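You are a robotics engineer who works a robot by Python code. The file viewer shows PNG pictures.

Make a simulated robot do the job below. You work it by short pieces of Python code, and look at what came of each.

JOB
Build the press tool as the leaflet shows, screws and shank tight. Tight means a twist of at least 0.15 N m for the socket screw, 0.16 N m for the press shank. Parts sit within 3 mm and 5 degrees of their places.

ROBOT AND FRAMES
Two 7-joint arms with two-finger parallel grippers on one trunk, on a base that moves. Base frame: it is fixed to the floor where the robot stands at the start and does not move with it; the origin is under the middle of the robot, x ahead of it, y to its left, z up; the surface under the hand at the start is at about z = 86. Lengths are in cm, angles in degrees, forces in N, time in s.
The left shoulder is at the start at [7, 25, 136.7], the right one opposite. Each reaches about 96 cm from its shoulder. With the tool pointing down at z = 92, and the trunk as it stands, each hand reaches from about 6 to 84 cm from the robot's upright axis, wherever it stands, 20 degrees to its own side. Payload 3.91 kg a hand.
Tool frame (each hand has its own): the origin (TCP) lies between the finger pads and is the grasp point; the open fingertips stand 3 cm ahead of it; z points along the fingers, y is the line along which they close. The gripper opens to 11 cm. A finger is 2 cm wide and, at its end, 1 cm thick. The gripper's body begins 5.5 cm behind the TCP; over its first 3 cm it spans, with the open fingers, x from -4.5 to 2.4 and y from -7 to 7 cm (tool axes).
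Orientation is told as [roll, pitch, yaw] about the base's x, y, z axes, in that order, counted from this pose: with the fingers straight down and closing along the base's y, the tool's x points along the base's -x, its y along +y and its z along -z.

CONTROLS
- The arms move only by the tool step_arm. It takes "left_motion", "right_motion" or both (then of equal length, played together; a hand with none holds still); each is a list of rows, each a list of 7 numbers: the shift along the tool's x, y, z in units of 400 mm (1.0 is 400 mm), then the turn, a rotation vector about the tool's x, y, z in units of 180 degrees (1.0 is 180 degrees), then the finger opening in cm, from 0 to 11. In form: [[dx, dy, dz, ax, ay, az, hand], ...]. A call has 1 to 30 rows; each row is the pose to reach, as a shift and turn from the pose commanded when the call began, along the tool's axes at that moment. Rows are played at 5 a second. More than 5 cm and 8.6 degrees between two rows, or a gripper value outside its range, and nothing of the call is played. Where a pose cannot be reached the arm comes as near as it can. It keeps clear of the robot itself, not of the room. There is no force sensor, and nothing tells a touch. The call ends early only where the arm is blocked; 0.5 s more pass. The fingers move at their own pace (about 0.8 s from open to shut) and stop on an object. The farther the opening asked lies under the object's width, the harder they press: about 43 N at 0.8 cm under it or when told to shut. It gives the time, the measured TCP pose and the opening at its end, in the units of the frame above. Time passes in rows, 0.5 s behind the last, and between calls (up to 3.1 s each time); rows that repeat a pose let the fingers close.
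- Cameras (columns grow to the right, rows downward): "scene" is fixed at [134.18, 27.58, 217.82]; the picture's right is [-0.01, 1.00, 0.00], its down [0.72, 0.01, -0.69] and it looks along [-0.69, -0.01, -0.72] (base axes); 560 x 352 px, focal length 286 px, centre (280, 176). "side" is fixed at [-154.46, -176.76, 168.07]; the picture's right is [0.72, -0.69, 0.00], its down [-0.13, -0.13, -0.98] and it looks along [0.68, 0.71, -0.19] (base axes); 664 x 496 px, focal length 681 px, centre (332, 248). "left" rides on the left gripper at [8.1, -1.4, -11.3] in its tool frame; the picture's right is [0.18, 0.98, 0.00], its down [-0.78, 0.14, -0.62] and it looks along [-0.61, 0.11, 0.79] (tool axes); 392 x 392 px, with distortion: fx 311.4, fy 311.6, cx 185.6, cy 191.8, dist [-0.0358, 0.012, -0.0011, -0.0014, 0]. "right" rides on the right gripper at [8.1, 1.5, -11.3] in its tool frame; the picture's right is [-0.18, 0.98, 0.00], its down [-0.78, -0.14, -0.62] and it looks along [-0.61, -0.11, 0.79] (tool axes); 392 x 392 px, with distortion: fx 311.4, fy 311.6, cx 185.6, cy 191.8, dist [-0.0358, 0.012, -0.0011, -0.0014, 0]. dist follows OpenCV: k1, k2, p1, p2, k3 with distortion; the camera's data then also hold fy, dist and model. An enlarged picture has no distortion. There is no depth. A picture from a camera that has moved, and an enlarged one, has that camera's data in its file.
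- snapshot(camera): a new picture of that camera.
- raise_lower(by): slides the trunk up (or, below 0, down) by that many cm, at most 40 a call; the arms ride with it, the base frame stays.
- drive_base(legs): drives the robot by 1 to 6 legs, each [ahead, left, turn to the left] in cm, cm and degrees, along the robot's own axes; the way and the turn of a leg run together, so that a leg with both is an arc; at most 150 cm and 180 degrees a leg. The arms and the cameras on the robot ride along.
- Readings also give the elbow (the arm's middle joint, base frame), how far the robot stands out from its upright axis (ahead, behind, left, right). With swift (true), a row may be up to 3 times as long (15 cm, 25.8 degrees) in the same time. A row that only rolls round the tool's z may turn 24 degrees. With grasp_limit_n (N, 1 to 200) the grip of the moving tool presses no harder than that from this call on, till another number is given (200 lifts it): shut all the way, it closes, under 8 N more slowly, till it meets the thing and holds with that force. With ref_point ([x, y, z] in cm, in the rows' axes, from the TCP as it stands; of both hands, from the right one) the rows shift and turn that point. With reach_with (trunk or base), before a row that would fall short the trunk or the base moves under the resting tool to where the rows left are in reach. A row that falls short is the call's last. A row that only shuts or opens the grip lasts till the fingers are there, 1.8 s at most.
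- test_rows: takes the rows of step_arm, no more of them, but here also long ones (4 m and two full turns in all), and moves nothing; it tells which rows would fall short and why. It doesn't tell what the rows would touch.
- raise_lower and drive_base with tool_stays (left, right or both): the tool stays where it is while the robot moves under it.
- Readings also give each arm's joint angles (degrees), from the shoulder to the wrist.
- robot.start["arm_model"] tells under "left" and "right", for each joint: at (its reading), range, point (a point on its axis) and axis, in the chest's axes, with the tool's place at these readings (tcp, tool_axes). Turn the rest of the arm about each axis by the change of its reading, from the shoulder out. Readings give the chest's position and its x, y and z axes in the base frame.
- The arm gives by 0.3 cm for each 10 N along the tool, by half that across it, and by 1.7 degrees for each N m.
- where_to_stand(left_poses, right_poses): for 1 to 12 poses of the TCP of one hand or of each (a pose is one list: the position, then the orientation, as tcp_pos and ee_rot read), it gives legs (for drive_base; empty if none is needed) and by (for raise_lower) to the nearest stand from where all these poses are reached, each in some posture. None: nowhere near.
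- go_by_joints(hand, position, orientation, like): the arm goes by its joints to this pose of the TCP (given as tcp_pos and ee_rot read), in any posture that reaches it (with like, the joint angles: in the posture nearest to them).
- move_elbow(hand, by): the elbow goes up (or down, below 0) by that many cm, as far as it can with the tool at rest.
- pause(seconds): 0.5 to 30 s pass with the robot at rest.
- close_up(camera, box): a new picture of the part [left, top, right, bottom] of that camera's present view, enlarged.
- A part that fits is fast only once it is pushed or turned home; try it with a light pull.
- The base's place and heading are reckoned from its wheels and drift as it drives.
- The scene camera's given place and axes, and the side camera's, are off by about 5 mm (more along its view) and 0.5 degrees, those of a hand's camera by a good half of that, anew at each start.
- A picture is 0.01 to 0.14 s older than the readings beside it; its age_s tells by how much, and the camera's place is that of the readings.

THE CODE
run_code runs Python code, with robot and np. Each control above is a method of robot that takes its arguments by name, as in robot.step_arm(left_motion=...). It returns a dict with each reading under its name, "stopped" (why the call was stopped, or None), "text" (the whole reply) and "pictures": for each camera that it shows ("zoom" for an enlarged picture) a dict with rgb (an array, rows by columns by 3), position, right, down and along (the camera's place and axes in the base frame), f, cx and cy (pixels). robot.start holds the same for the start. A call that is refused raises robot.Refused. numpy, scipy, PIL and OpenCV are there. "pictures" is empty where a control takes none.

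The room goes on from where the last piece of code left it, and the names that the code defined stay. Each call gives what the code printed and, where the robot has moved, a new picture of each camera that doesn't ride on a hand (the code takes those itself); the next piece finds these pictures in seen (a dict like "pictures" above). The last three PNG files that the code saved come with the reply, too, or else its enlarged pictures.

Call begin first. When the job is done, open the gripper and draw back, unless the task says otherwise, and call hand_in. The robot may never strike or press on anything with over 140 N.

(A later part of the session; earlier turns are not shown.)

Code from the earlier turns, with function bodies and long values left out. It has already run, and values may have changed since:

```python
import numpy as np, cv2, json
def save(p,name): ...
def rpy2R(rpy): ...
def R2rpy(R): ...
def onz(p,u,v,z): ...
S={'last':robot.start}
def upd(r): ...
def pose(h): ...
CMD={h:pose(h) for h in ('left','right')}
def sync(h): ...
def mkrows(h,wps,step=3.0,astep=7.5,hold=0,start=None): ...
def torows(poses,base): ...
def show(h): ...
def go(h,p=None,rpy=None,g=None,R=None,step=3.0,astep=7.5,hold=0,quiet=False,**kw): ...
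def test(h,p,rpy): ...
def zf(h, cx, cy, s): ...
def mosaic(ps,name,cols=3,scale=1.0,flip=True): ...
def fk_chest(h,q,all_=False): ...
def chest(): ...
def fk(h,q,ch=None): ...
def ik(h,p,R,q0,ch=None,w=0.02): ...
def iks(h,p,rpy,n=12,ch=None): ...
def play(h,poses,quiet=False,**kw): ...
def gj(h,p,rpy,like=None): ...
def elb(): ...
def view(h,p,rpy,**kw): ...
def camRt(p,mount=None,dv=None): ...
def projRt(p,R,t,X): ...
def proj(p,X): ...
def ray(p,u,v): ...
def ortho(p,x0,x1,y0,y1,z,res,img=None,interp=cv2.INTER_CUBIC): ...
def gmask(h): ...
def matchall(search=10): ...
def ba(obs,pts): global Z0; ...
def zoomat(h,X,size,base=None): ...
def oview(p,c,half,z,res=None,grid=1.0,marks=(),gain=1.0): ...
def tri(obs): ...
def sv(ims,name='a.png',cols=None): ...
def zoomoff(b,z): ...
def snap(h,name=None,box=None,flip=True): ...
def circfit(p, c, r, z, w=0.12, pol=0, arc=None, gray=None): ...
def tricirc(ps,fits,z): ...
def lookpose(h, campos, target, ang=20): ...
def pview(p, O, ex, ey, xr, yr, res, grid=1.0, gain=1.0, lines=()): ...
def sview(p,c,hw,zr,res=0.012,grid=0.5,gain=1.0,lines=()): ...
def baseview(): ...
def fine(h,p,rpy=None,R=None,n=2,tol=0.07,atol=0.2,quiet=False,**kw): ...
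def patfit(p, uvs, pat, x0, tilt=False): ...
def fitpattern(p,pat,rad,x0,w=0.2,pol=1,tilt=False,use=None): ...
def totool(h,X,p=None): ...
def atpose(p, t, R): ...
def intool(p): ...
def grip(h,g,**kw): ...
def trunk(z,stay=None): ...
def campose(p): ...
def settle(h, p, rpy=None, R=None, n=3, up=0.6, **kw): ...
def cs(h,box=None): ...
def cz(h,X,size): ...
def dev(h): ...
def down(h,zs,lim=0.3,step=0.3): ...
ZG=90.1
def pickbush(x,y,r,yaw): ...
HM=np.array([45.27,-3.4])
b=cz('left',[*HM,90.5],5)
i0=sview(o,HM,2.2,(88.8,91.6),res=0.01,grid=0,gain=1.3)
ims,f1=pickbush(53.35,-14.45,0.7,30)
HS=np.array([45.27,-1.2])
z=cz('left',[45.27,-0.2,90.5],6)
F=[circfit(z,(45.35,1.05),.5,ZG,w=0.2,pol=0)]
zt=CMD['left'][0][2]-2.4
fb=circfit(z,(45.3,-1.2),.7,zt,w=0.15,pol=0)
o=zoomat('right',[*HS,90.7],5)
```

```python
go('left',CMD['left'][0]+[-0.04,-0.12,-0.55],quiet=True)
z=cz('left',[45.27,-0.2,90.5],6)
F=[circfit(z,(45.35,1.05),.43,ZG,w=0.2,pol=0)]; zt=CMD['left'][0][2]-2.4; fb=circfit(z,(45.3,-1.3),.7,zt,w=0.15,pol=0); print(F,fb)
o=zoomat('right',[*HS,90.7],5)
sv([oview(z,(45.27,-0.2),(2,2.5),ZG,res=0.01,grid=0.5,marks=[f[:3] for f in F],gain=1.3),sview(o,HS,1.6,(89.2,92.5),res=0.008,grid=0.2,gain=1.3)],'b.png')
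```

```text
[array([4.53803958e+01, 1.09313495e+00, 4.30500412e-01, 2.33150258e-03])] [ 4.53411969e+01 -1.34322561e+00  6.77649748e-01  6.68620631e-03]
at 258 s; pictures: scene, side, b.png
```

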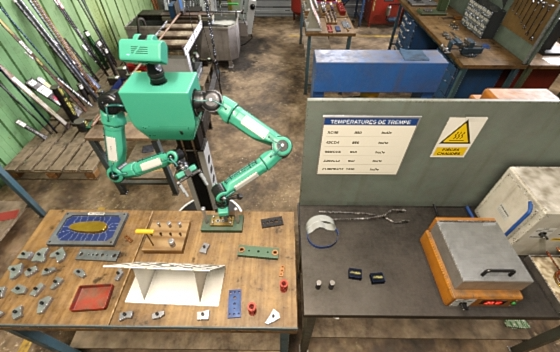

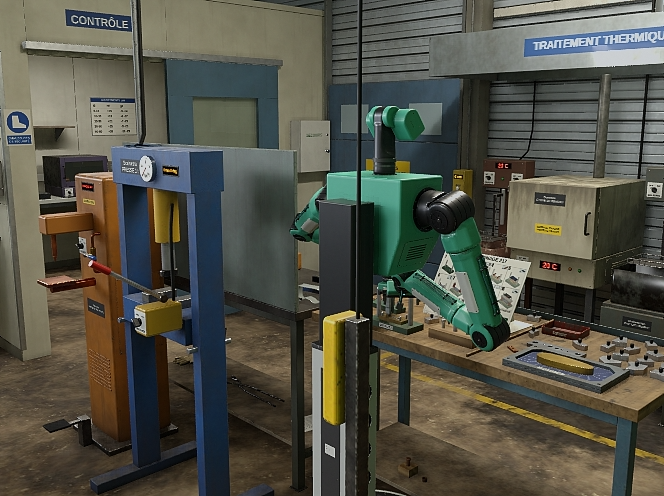

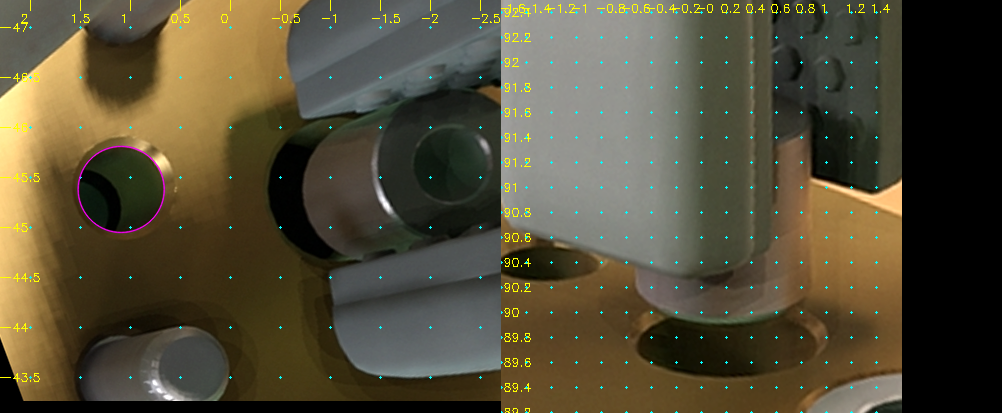

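```python
go('left',CMD['left'][0]+[0.06,0.04,0],quiet=True)
ok=down('left',[93.6,93.35,93.1],lim=0.25)
o=zoomat('right',[*HS,90.7],5); ims=[sview(o,HS,1.6,(89.2,92.5),res=0.008,grid=0.2,gain=1.3)]
b=cz('left',[*HS,90.5],5); ims.append(b['rgb'][::-1,::-1])
sv(ims)
```

```text
93.6 [ 0.01 -0.02 -0.03] [-0.   0.1 -0.1]
93.35 [ 0.15  0.04 -0.04] [-0.   0.1 -0.1]
93.1 [ 0.   -0.01  0.04] [-0.   0.1 -0.1]
at 260 s; pictures: scene, side, a.png
```

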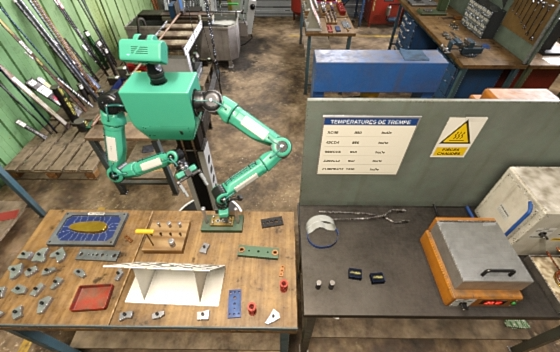

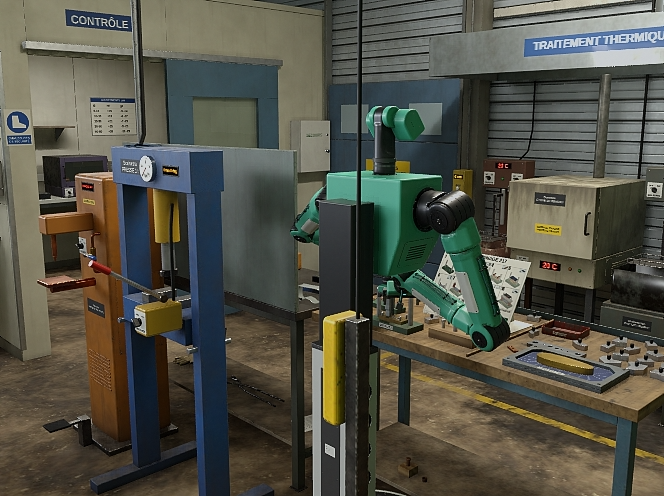

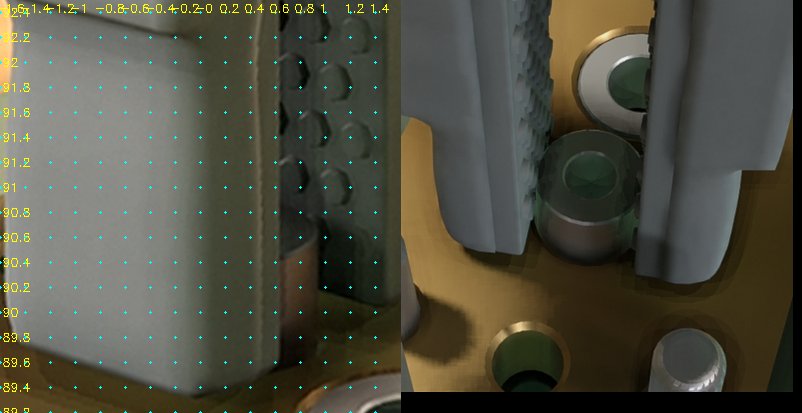

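```python
grip('left',2.2)
go('left',CMD['left'][0]*[1,1,0]+[0,0,106],step=2,quiet=True)
o=zoomat('right',[45.3,-3.6,90.3],10)
go('left',[60,18,106],[0,0,-90],g=7,quiet=True); print(elb())
print(test('left',[71.5,28.6,89.2],[0,0,-98]))
go('left',[69,28,102],[0,0,-98]); print(elb())
b=cs('left'); z=cz('left',[71.5,28.6,86.6],9)
sv([o['rgb'][::-1,::-1],b['rgb'][::-1,::-1],oview(z,(71.5,28.6),4,86.6,res=0.015)])
```

```text
grip left 2.16 [45.34, -1.3, 93.13] [-0.2, 0.0, -80.1]
(array([ 25.67,  30.39, 131.65]), 10.1)
left hand would fall short: row 1 (row 1: the arm is stretched; short by 0.3 cm and 0.0 degrees; the last pose is in reach with the trunk moved by -5.0 cm; with reach_with the robot looks for a place from which the rows are in reach)
left pos [69.19, 27.83, 102.05] rot [0.0, 0.1, -98.1] grip 7.06 J [61.6, 53.5, -68.8, 54.7, 77.4, -78.6, -98.7] t 266.4
(array([ 32.43,  25.2 , 129.14]), 13.8)
at 266 s; pictures: scene, side, a.png
```

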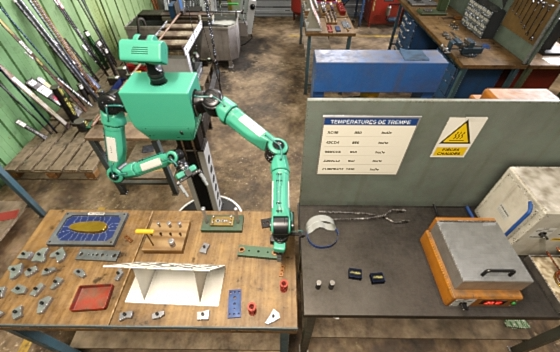

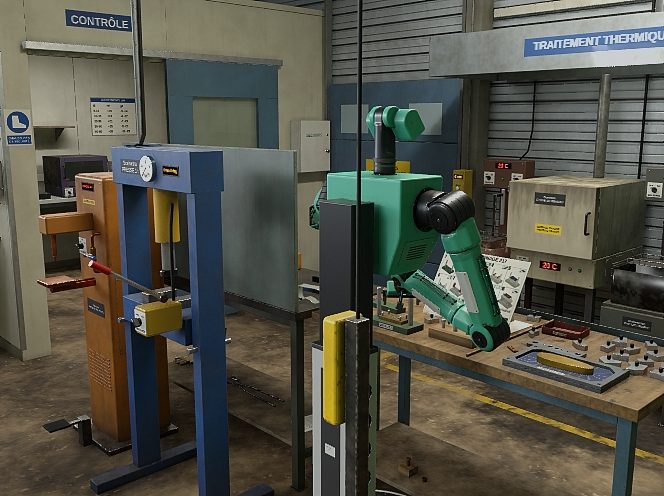

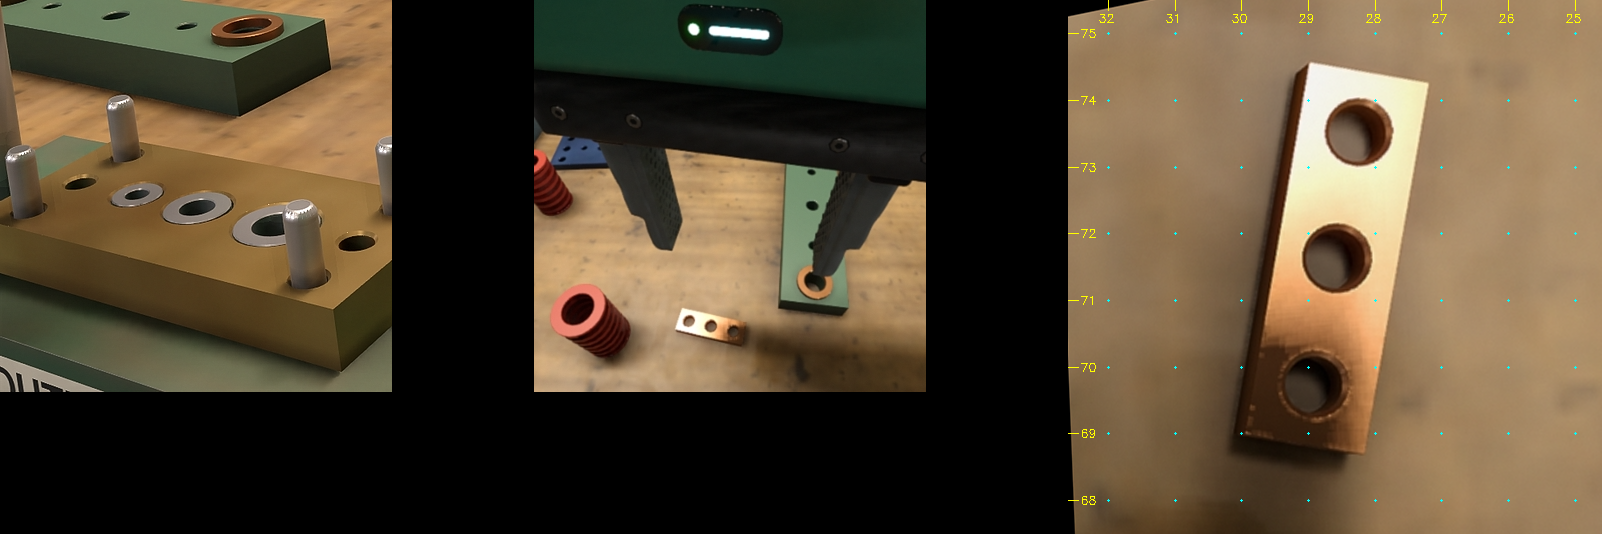

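```python
trunk(132,'both')
def hv(yaw): return np.array([np.cos(np.radians(yaw)),np.sin(np.radians(yaw)),0])
SP=np.array([(1.9,0),(0,0),(-1.9,0)])
yaw=-99.9; T=np.array([71.62,28.57,0])+0.6*hv(yaw)
settle('left',T+[0,0,92],[0,0,yaw],g=6.8)
z=cz('left',[71.6,28.6,86.7],8)
sv([oview(z,(71.5,28.6),4,86.7,res=0.012,grid=0.5)])
```

```text
trunk None [3.39, -30.41, 137.45] [69.18, 27.87, 102.23] [31.99, -18.43, 102.74]
settle [-0.03 -0.09 -0.17] [-0.35  0.16  0.1 ] left pos [71.38, 28.03, 92.02] rot [0.2, 0.1, -99.7] grip 6.85 J [59.9, 43.5, -69.0, 36.5, 77.4, -72.1, -108.8] t 271.5
at 271 s; pictures: scene, side, a.png
```

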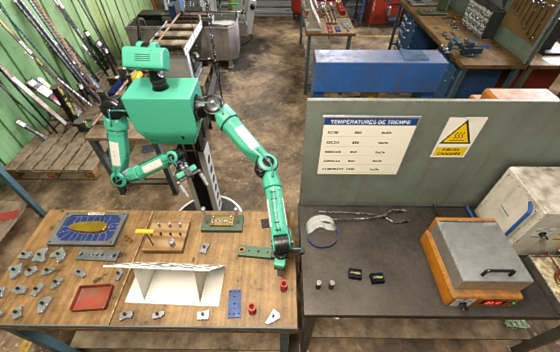

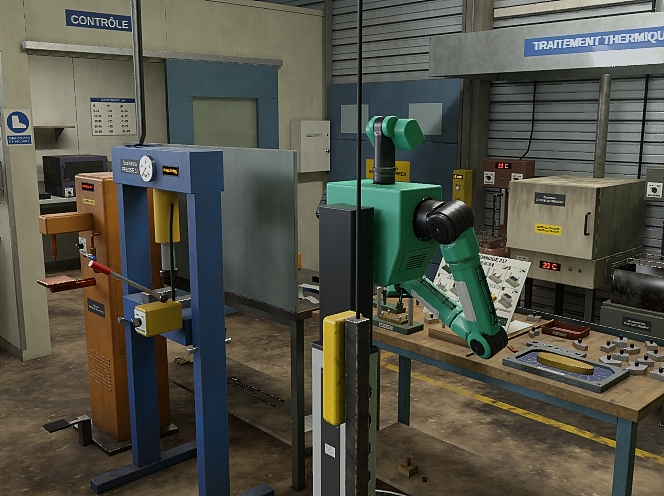

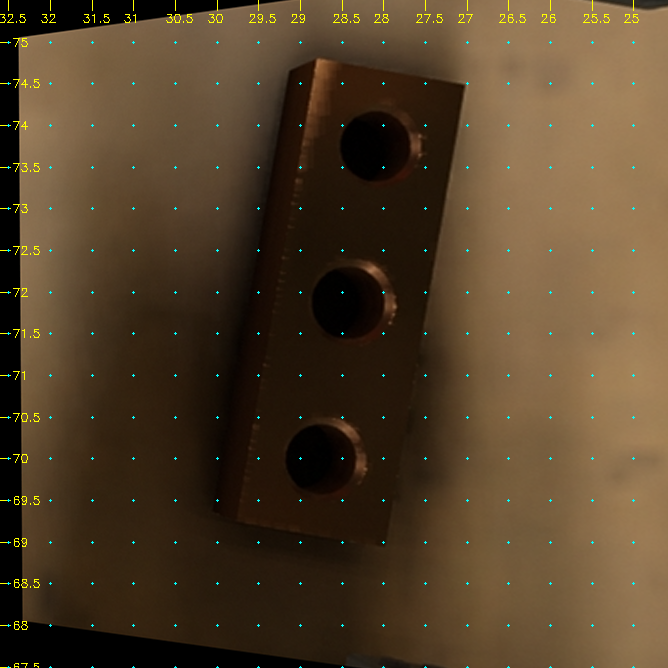

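```python
T=np.array([71.87,28.37,0])+0.6*hv(yaw)
go('left',T+[0,0,89.15],step=1)
grip('left',0,grasp_limit_n=30)
go('left',CMD['left'][0]+[0,0,2],step=1,quiet=True); go('left',[66,24,106]); print(elb())
z1=intool(snap('left',box=[100,10,290,200]))
x,e,F=fitpattern(z1,SP,.5,[-0.6,0,-2.4,90],w=0.15,pol=0); print(x.round(3),e,[f.round(3) for f in F])
sv([oview(z1,(-0.6,0),(2,3.5),-2.4,res=0.01,grid=0.5,marks=[f[:3] for f in F],gain=1.5)])
```

```text
left pos [71.69, 27.75, 89.14] rot [0.3, 0.1, -99.7] grip 6.85 J [59.1, 39.2, -68.3, 28.6, 77.4, -69.6, -112.7] t 272.4
grip left 5.5 [71.74, 27.74, 89.15] [0.1, 0.2, -99.8]
left pos [65.8, 23.88, 106.1] rot [0.0, 0.2, -99.8] grip 5.5 J [64.7, 61.8, -69.6, 74.0, 78.9, -84.6, -89.1] t 276.2
(array([ 28.94,  28.88, 129.16]), 10.3)
[-7.3200e-01  3.1000e-02 -2.2610e+00  8.9089e+01] 0.5237191122544665 [array([-0.688,  1.942,  0.484,  0.009]), array([-0.751,  0.014,  0.443,  0.005]), array([-0.751, -1.861,  0.428,  0.005])]
at 276 s; pictures: scene, side, a.png
```

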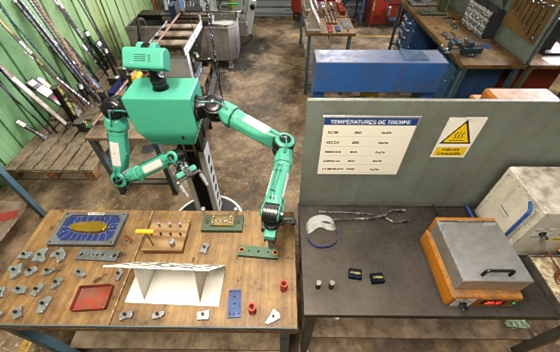

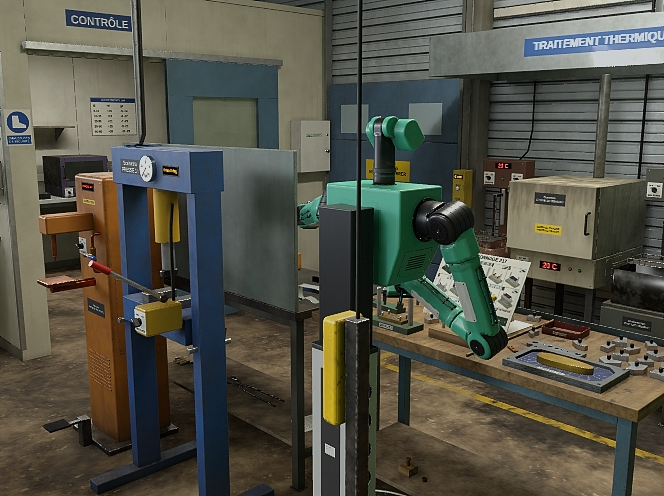

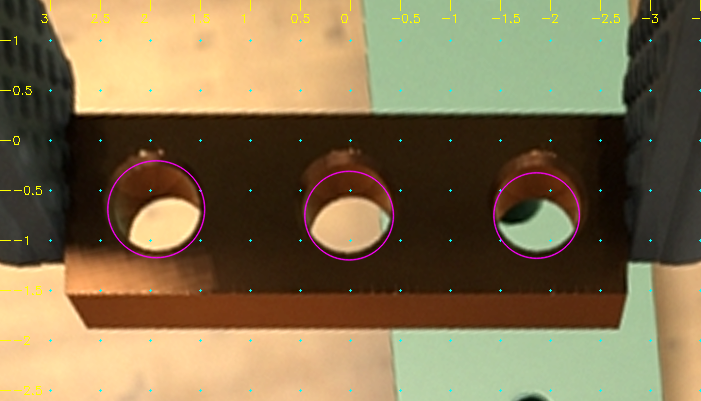

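```python
go('left',[45.29,0.39,106],[0,0,-90],quiet=True); print(elb())
settle('left',[45.29,0.39,97.5],[0,0,-90],step=2)
za=cz('left',[45.3,1.0,91.6],7)
go('left',[45.29,0.39,95.1],step=1)
zb=cz('left',[45.3,1.0,91.6],7)
o=zoomat('right',[45.3,1.0,91.7],6)
sv([oview(za,(45.3,1.0),(3,1.8),91.55,res=0.01,grid=0.5,gain=1.4),oview(zb,(45.3,1.0),(3,1.8),91.55,res=0.01,grid=0.5,gain=1.4),sview(o,(47.2,1.0),2.2,(89.5,94),res=0.008,grid=0.2,gain=1.4)])
```

```text
(array([ 24.05,  30.58, 127.95]), 10.9)
settle [-0.11  0.02 -0.18] [ 0.3  -0.31 -0.28] left pos [45.32, 0.38, 97.49] rot [0.2, -0.4, -89.7] grip 5.5 J [48.3, 65.2, -77.1, 121.3, 61.9, -77.2, -32.4] t 282.7
left pos [45.23, 0.57, 95.16] rot [0.3, -0.4, -89.7] grip 5.5 J [46.4, 64.1, -78.0, 119.2, 59.7, -75.1, -32.6] t 283.7
at 284 s; pictures: scene, side, a.png
```

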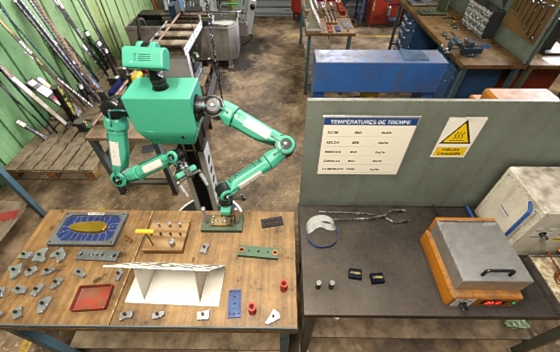

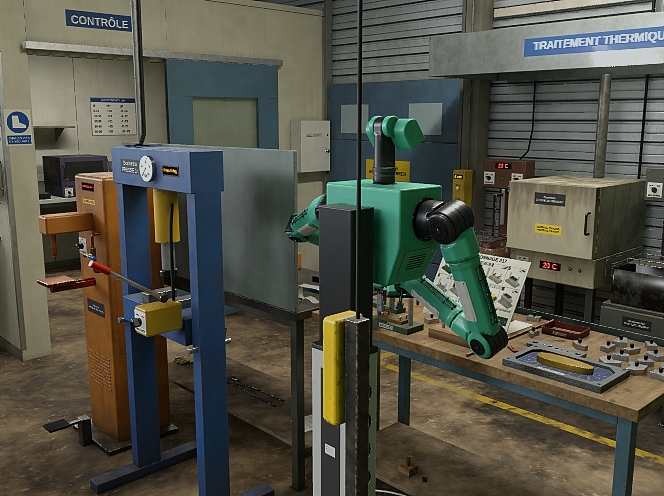

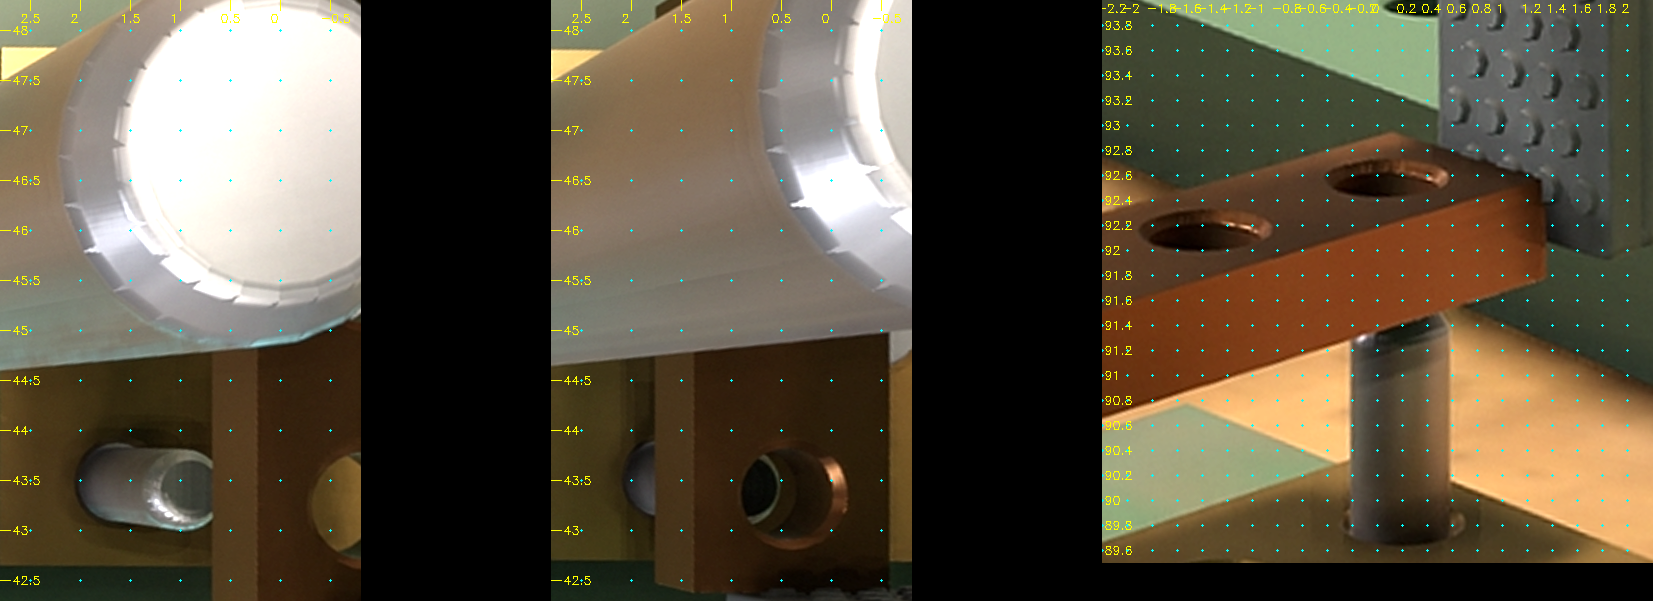

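```python
go('left',CMD['left'][0]+[0.02,-0.12,0],quiet=True)
ok=down('left',[94.6,94.2,93.6,93.25],lim=0.25)
o=zoomat('right',[45.3,1.0,90.7],7); i0=o['rgb'][::-1,::-1]
if ok:
    grip('left',6.8); go('left',CMD['left'][0]*[1,1,0]+[0,0,106],step=2,quiet=True)
o=zoomat('right',[45.3,1.0,90.7],7)
sv([i0,o['rgb'][::-1,::-1]])
```

```text
94.6 [-0.16  0.09  0.13] [-0.4 -0.3  0.3]
94.2 [ 0.01  0.09 -0.01] [-0.4 -0.3  0.3]
93.6 [-0.02  0.14  0.06] [-0.4 -0.2  0.3]
93.25 [-0.02  0.11  0.07] [-0.4 -0.3  0.3]
grip left 6.81 [45.29, 0.34, 93.31] [0.2, 0.1, -89.9]
at 290 s; pictures: scene, side, a.png
```

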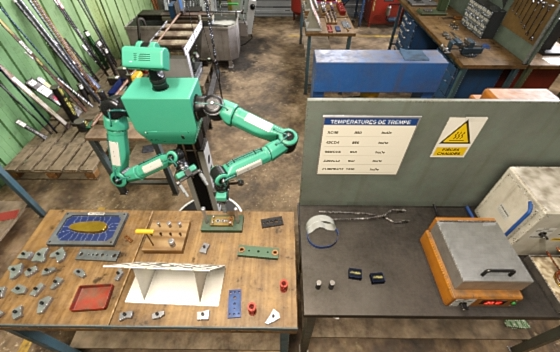

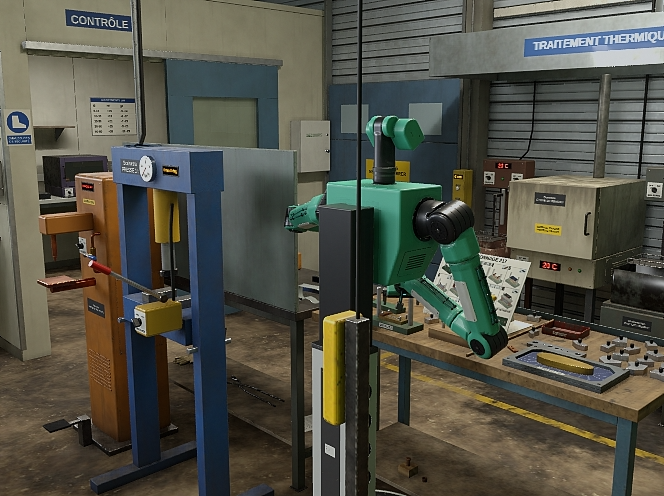

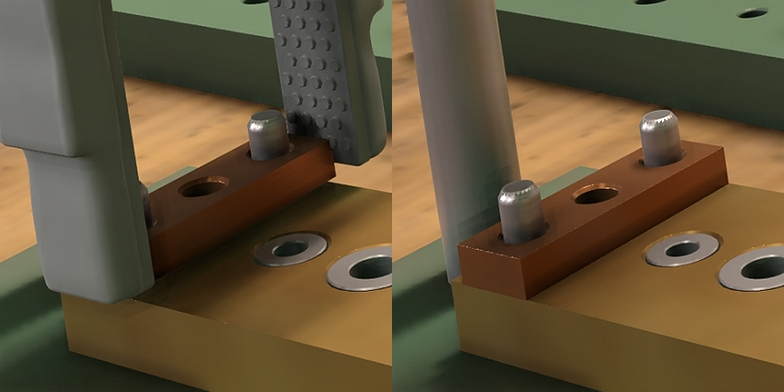

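```python
print(test('left',[54,-54,89.2],[0,0,-40]))
go('left',[48,-15,112],[0,0,-45]); go('left',[46,-32,112],[0,0,0]); print(S['last']['left_elbow'])
bk1=snap('left'); 
go('left',[50,-50,112],[0,0,-40]); print(S['last']['left_elbow'])
b=snap('left')
sv([bk1['rgb'][::-1,::-1],b['rgb'][::-1,::-1],oview(b,(55,-54),8,86.75,res=0.04,grid=2)])
```

```text
every row is in reach
left pos [48.2, -14.89, 112.11] rot [-0.1, 0.2, -44.8] grip 6.81 J [61.8, 42.1, -68.3, 124.3, 73.8, -103.1, 31.7] t 291.4
left pos [46.18, -31.89, 112.21] rot [-0.1, 0.2, 0.1] grip 6.81 J [72.9, 18.1, -82.6, 114.8, 76.0, -98.5, 94.9] t 293.2
[46.91, 4.99, 126.31]
left pos [50.16, -49.84, 111.94] rot [0.2, -0.1, -39.6] grip 6.81 J [77.2, -7.3, -85.8, 84.5, 76.4, -94.5, 51.2] t 295.8
[48.38, -12.74, 128.78]
at 296 s; pictures: scene, side, a.png
```

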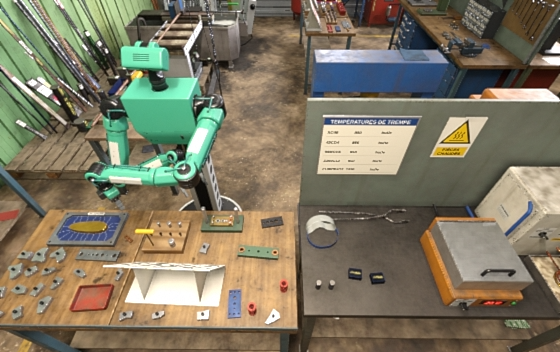

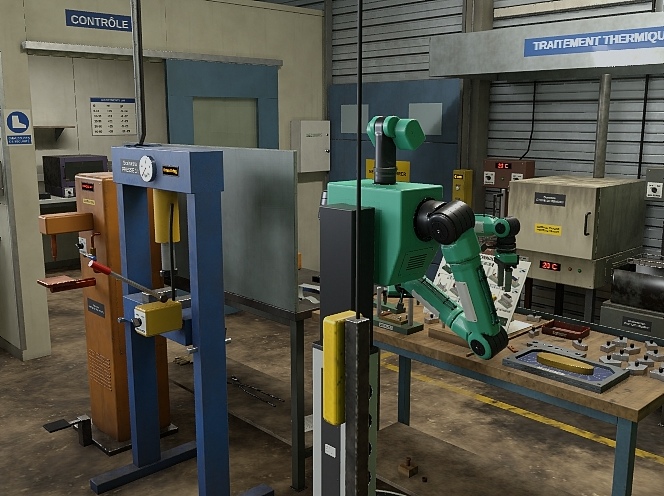

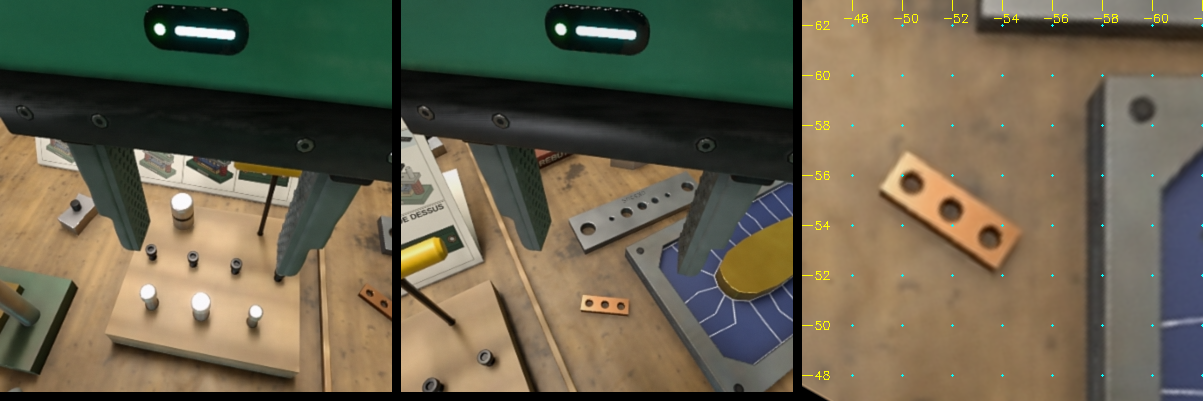

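```python
go('left',[46,-44,116],[0,-10,15]); k1=snap('left')
go('left',[54,-32,116],[0,-5,-50]); k2=snap('left')
def fl(p,s=2):
    im=cv2.resize(p['rgb'][::-1,::-1],None,fx=s,fy=s,interpolation=cv2.INTER_CUBIC); return im
def unfl(x,y,s=2): return 391-((x+0.5)/s-0.5),391-((y+0.5)/s-0.5)
sv([fl(k1),fl(k2)])
```

```text
left pos [46.09, -43.85, 116.0] rot [-0.1, -10.2, 15.4] grip 6.81 J [82.2, -0.9, -87.2, 103.5, 73.9, -99.5, 118.3] t 297.7
left pos [54.09, -31.88, 116.0] rot [0.1, -5.0, -49.8] grip 6.81 J [84.1, 20.1, -86.8, 106.3, 81.8, -88.7, 36.1] t 300.5
at 301 s; pictures: scene, side, a.png
```

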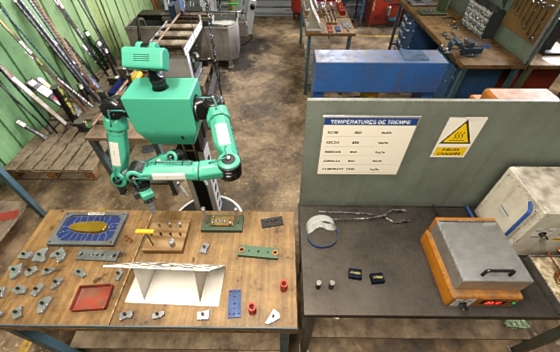

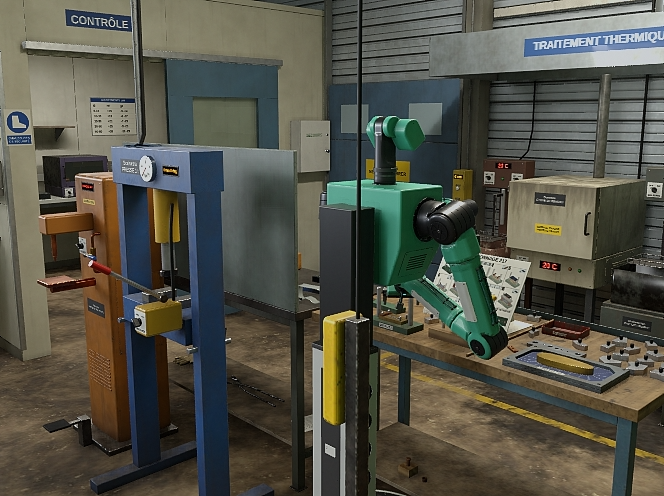

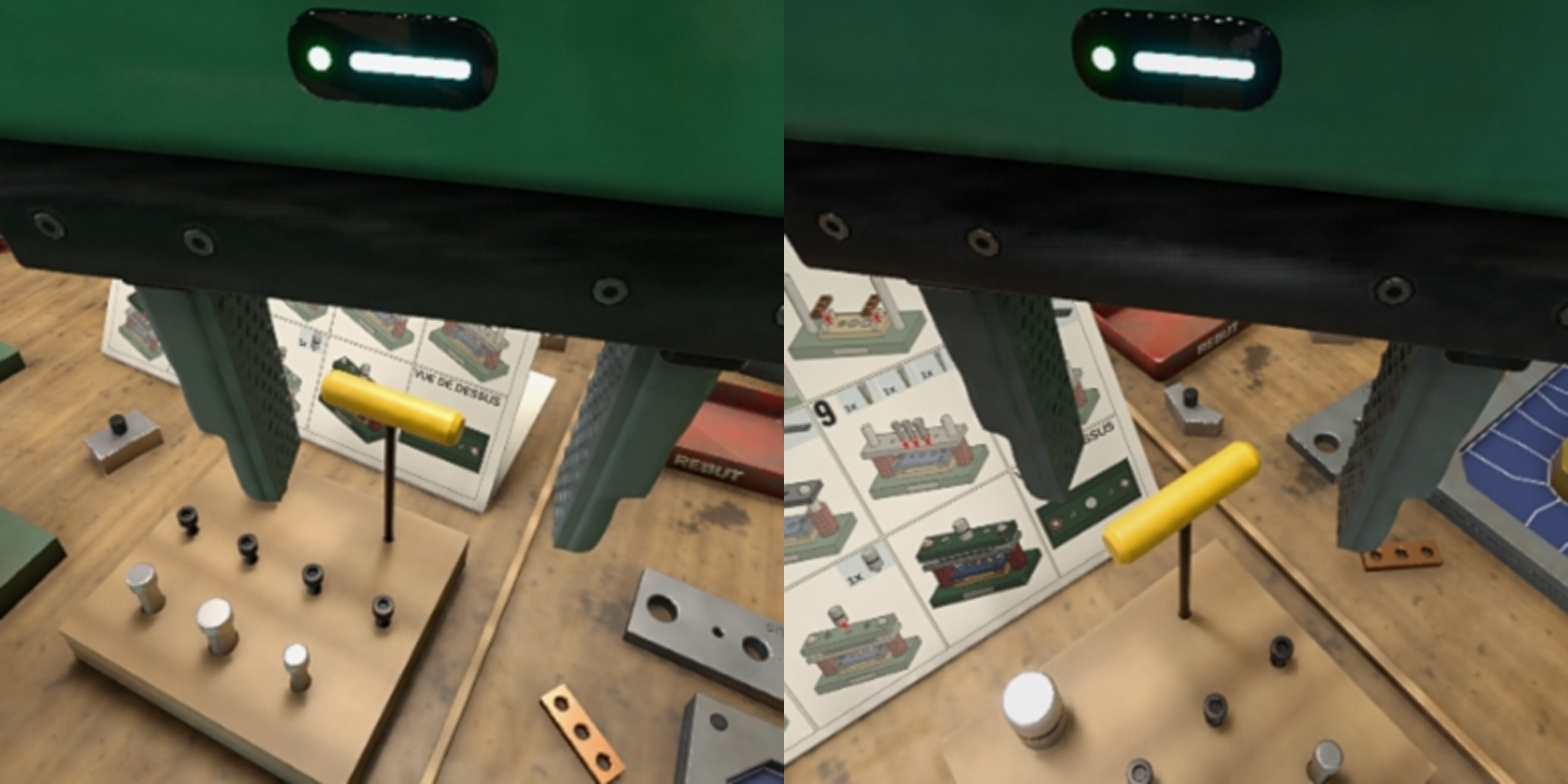

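```python
for n,a,b_ in [('key foot',(388,540),(1185,616)),('handle L',(328,387),(1113,545)),('handle R',(456,428),(1250,458)),('screw4',(383,604),(1282,645)),('screw3',(313,572),(1215,704)),('screw2',(247,542),(1138,769)),('corner',(467,537),(1218,538)),('punchR',(296,654),(1326,755))]:
    print(n,tri([(k1,*unfl(*a)),(k2,*unfl(b_[0]-784,b_[1]))]).round(2))
yaw=-34.8; T=np.array([54.62,-51.95,0])+0.6*hv(yaw)
go('left',T+[0,0,112],[0,0,yaw],quiet=True)
print(S['last']['left_elbow'])
```

```text
key foot [ 60.06 -36.2   89.  ]
handle L [ 60.2  -32.13 101.68]
handle R [ 59.99 -40.27 101.96]
screw4 [ 54.4  -38.78  91.21]
screw3 [ 54.44 -33.74  91.09]
screw2 [ 54.48 -28.65  91.05]
corner [ 62.68 -41.22  89.4 ]
punchR [ 48.9  -36.17  92.34]
[48.41, -15.74, 131.75]
at 303 s; pictures: scene, side
```

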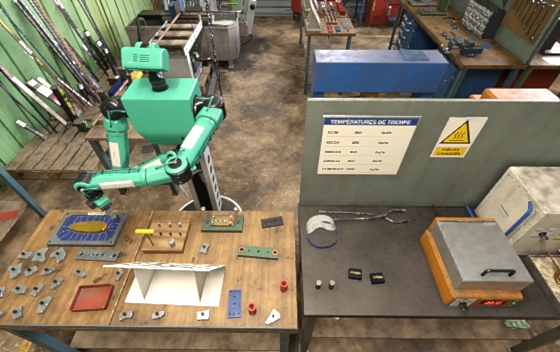

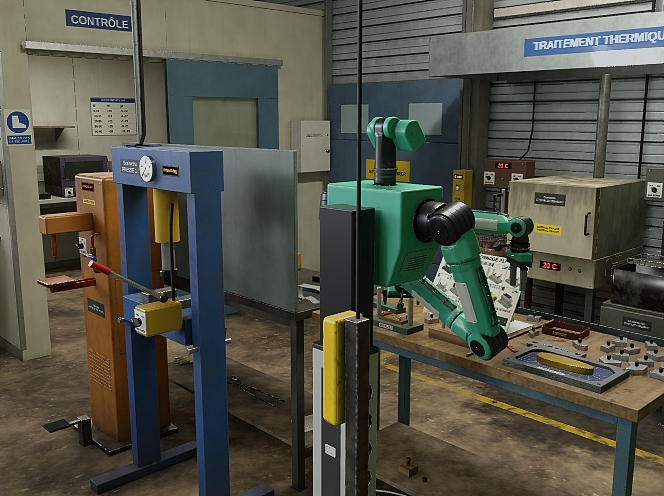

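```python
settle('left',T+[0,0,93],[0,0,yaw],g=6.6)
z=cz('left',[54.6,-52,86.7],8)
x,e,F=fitpattern(z,SP,.43,[54.62,-51.95,86.72,55.2],w=0.25,pol=1); print(x.round(3),e,[f.round(3) for f in F])
sv([oview(z,(54.6,-52),4,86.72,res=0.013,grid=0.5,marks=[f[:3] for f in F],gain=1.4)])
```

```text
settle [0.23 0.12 0.  ] [-0.05  0.15  0.24] left pos [54.98, -52.52, 92.93] rot [-0.2, 0.1, -34.6] grip 6.64 J [66.3, -14.8, -99.4, 57.7, 71.8, -75.5, 42.3] t 306.5
[ 54.716 -51.839  87.001  54.436] 0.2645997504680101 [array([ 5.5835e+01, -5.0295e+01,  4.1600e-01,  5.0000e-03]), array([ 5.4712e+01, -5.1841e+01,  4.5500e-01,  1.0000e-02]), array([ 5.3622e+01, -5.3390e+01,  4.4000e-01,  9.0000e-03])]
at 307 s; pictures: scene, side, a.png
```

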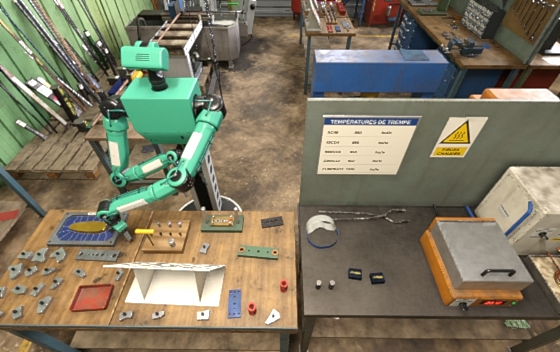

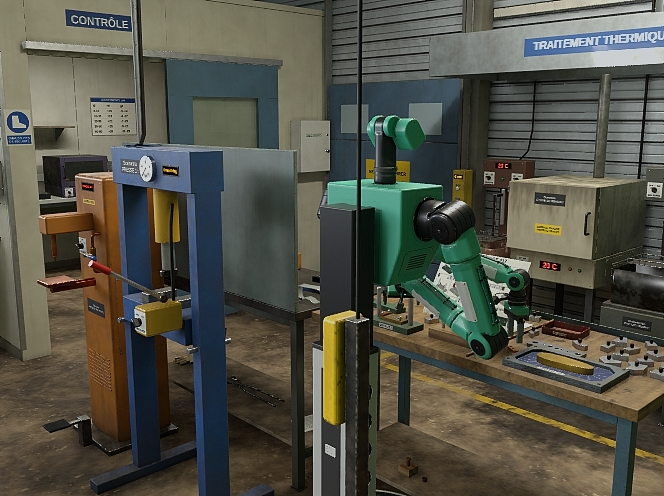

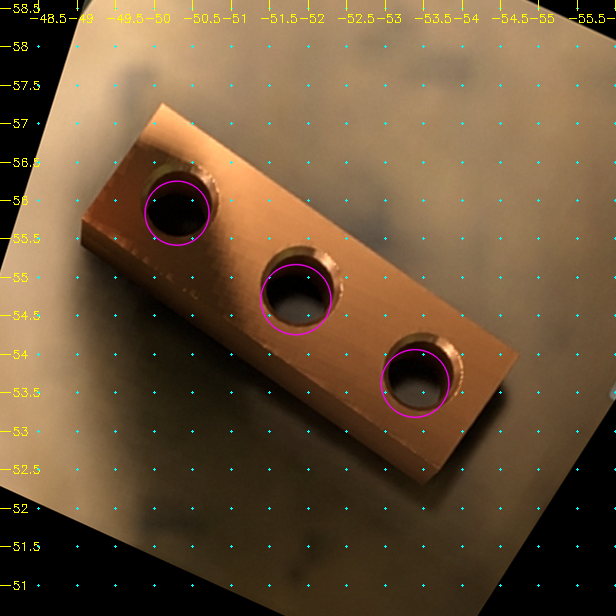

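```python
yaw=-35.1; T=np.array([54.83,-51.87,0])+0.6*hv(yaw)
go('left',T+[0,0,91],[0,0,yaw],quiet=True); go('left',T+[0,0,89.17],step=1)
grip('left',0,grasp_limit_n=30)
go('left',CMD['left'][0]+[0,0,2],step=1,quiet=True); go('left',[52,-52,112])
z1=intool(snap('left',box=[100,10,290,200]))
sv([oview(z1,(-0.6,0),(2,3.5),-2.4,res=0.01,grid=0.5,gain=1.5)])
go('left',[49,-30,112],[0,0,0],quiet=True); go('left',[47,-10,112],[0,0,45],quiet=True); go('left',[45.3,-7.75,108],[0,0,90]); print(elb())
```

```text
left pos [55.31, -52.2, 89.07] rot [0.0, 0.2, -35.1] grip 6.64 J [63.9, -16.5, -101.9, 52.1, 71.9, -72.0, 39.2] t 308.1
grip left 5.54 [55.29, -52.21, 89.06] [0.1, 0.1, -35.1]
left pos [52.1, -52.11, 112.05] rot [0.2, 0.1, -35.0] grip 5.5 J [81.1, -10.5, -89.3, 77.6, 80.8, -90.5, 53.1] t 311.9
left pos [45.17, -8.0, 108.02] rot [0.1, 0.1, 89.6] grip 5.5 J [69.2, 57.0, -84.5, 129.6, 73.7, -87.9, 162.0] t 318.8
(array([ 32.09,  26.59, 129.28]), 12.4)
at 319 s; pictures: scene, side, a.png
```

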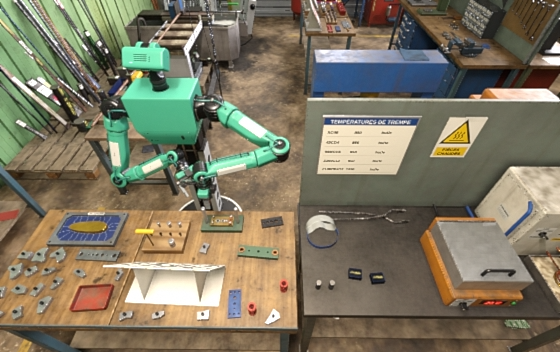

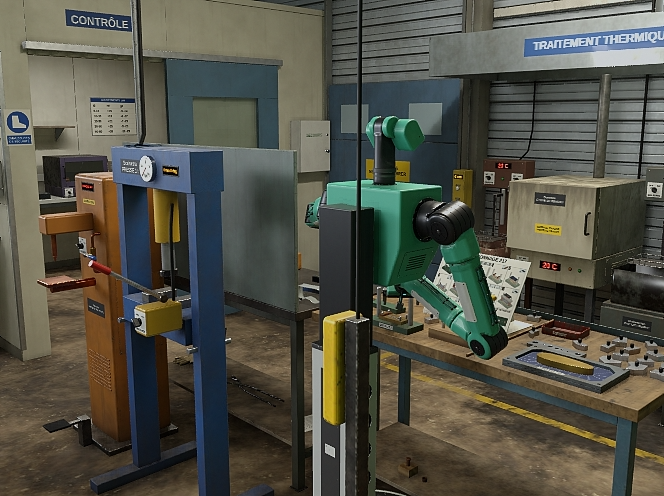

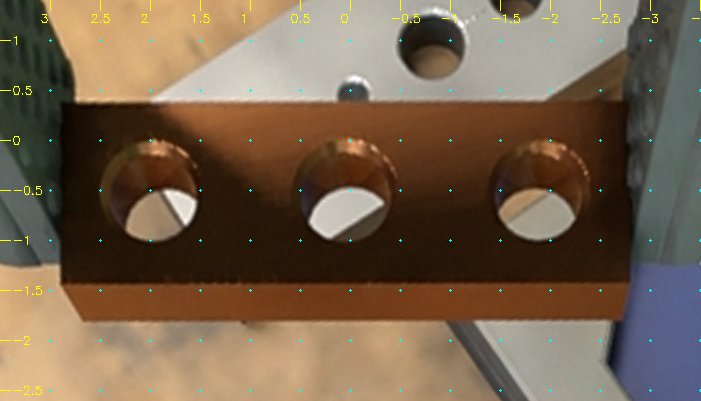

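```python
settle('left',[45.3,-7.75,97.5],[0,0,90],step=2)
za=cz('left',[45.3,-8.4,91.6],7)
go('left',[45.3,-7.75,94.95],step=1)
zb=cz('left',[45.3,-8.4,91.6],7)
o=zoomat('right',[45.3,-8.4,91.7],6)
sv([oview(za,(46,-8.4),(2.5,1.6),91.55,res=0.01,grid=0.5,gain=1.4),oview(zb,(46,-8.4),(2.5,1.6),92.75,res=0.01,grid=0.5,gain=1.4),sview(o,(47.2,-8.4),2.2,(89.5,94),res=0.008,grid=0.2,gain=1.4)])
```

```text
settle [-0.06 -0.1   0.03] [-0.21 -0.3   0.12] left pos [45.37, -7.7, 97.37] rot [0.3, -0.3, 90.1] grip 5.5 J [59.5, 54.3, -90.3, 121.9, 61.3, -79.1, 160.7] t 322.1
left pos [45.29, -7.68, 94.83] rot [0.3, -0.3, 90.1] grip 5.5 J [58.4, 53.4, -92.5, 119.6, 59.2, -76.3, 160.7] t 323.2
at 323 s; pictures: scene, side, a.png
```

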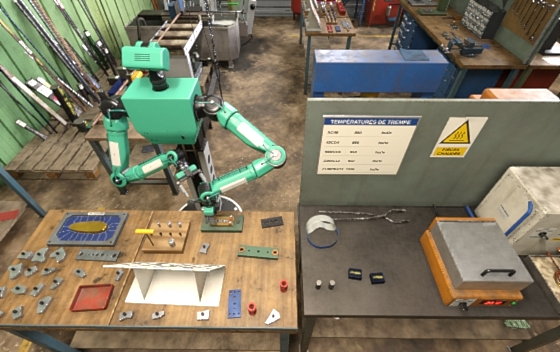

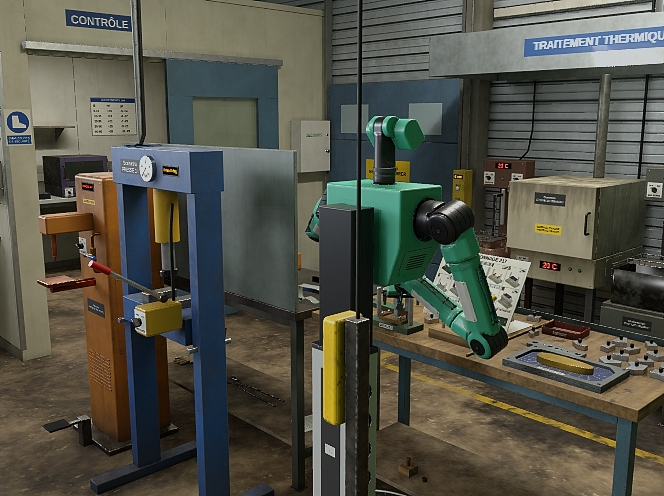

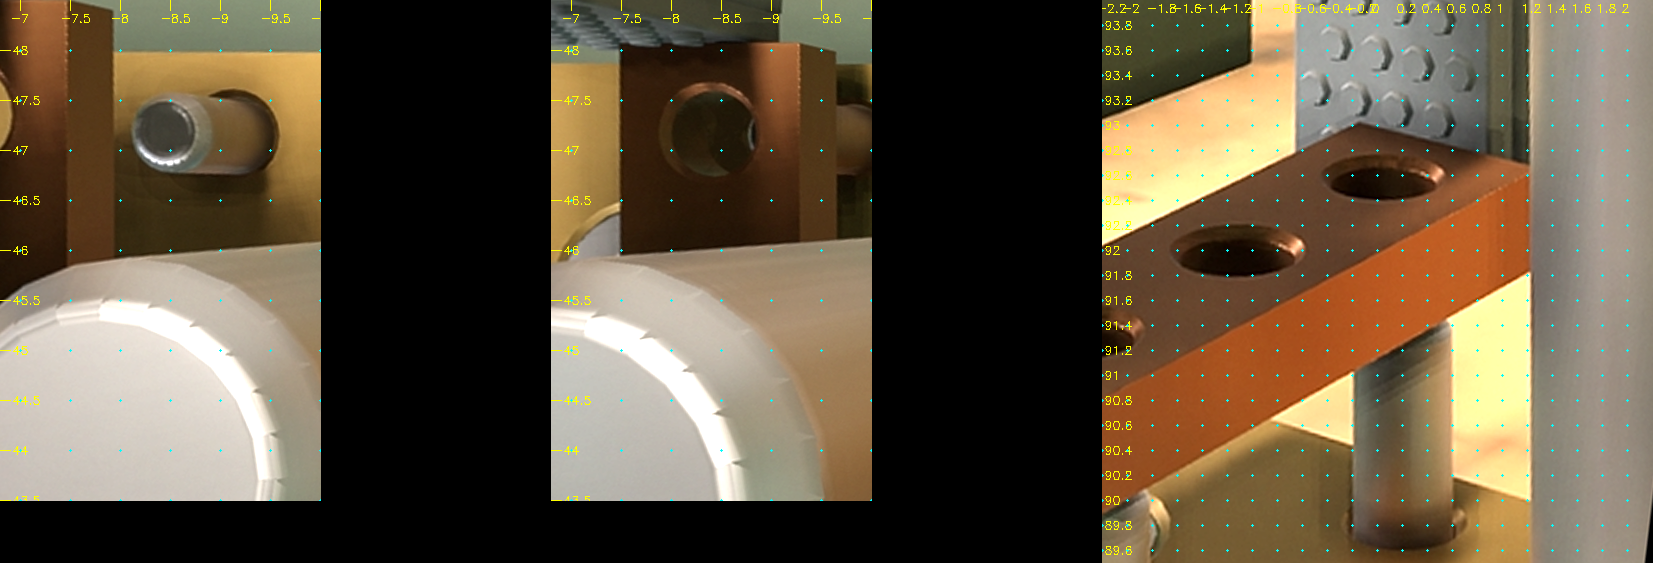

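```python
go('left',CMD['left'][0]+[0.0,-0.15,0],quiet=True)
ok=down('left',[94.45,94.05,93.5,93.1],lim=0.25)
o=zoomat('right',[45.3,-8.4,90.7],7); i0=o['rgb'][::-1,::-1]
if ok:
    grip('left',6.8); go('left',CMD['left'][0]*[1,1,0]+[0,0,106],step=2,quiet=True)
o=zoomat('right',[45.3,-6,90.7],11)
sv([i0,o['rgb'][::-1,::-1]])
```

```text
94.45 [ 0.02 -0.03 -0.05] [0.3 0.3 0.1]
94.05 [0.08 0.1  0.04] [0.3 0.3 0.1]
93.5 [-0.11  0.11 -0.07] [0.3 0.3 0.1]
93.1 [0.07 0.15 0.02] [0.3 0.3 0.1]
grip left 6.8 [45.38, -7.76, 93.12] [0.4, -0.2, 89.6]
at 329 s; pictures: scene, side, a.png
```

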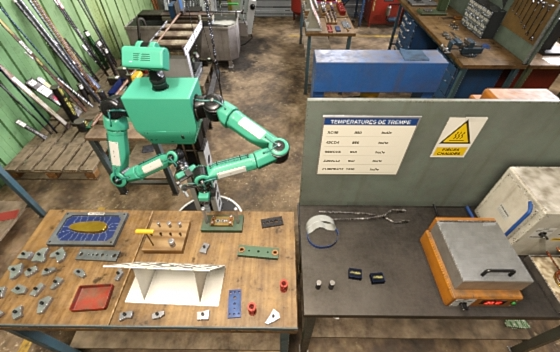

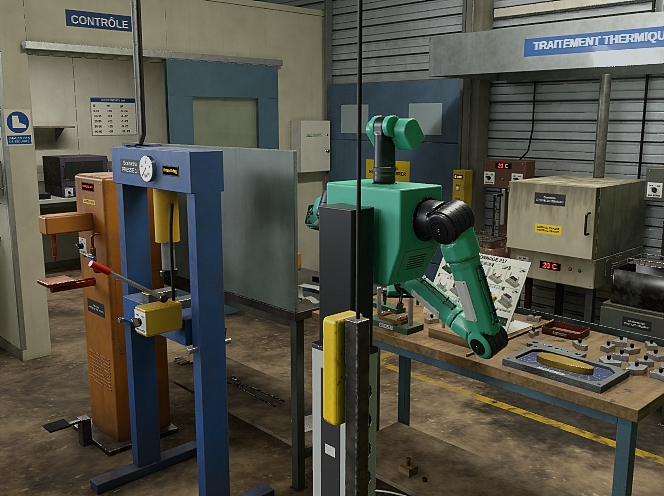

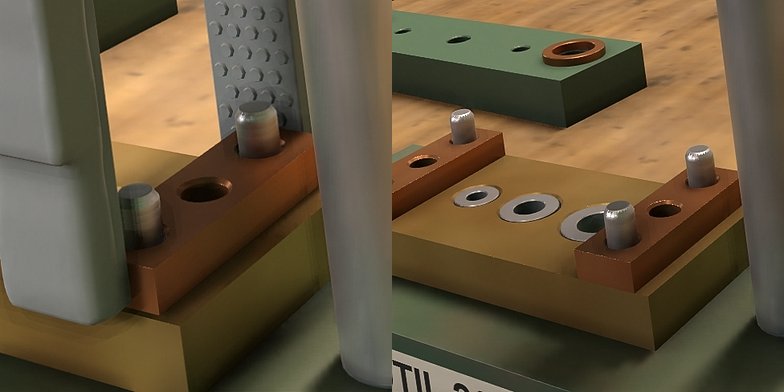

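```python
go('left',[52,4,112],[0,0,20],quiet=True)
go('left',[62,10,116],[0,-35,-10]); k1=snap('left'); print(elb())
go('left',[70,20,112],[0,-35,-45]); k2=snap('left'); print(elb())
sv([fl(k1),fl(k2)])
```

```text
left pos [62.3, 10.02, 115.94] rot [0.4, -34.8, -10.7] grip 6.8 J [75.5, 76.6, -82.3, 114.4, 65.2, -55.4, 34.0] t 333.9
(array([ 20.87,  32.7 , 135.17]), 11.9)
left pos [70.13, 19.91, 112.0] rot [0.1, -35.0, -45.6] grip 6.8 J [70.9, 68.8, -77.7, 77.6, 108.8, -56.2, -45.8] t 335.3
(array([ 25.36,  30.89, 132.53]), 9.9)
at 335 s; pictures: scene, side, a.png
```

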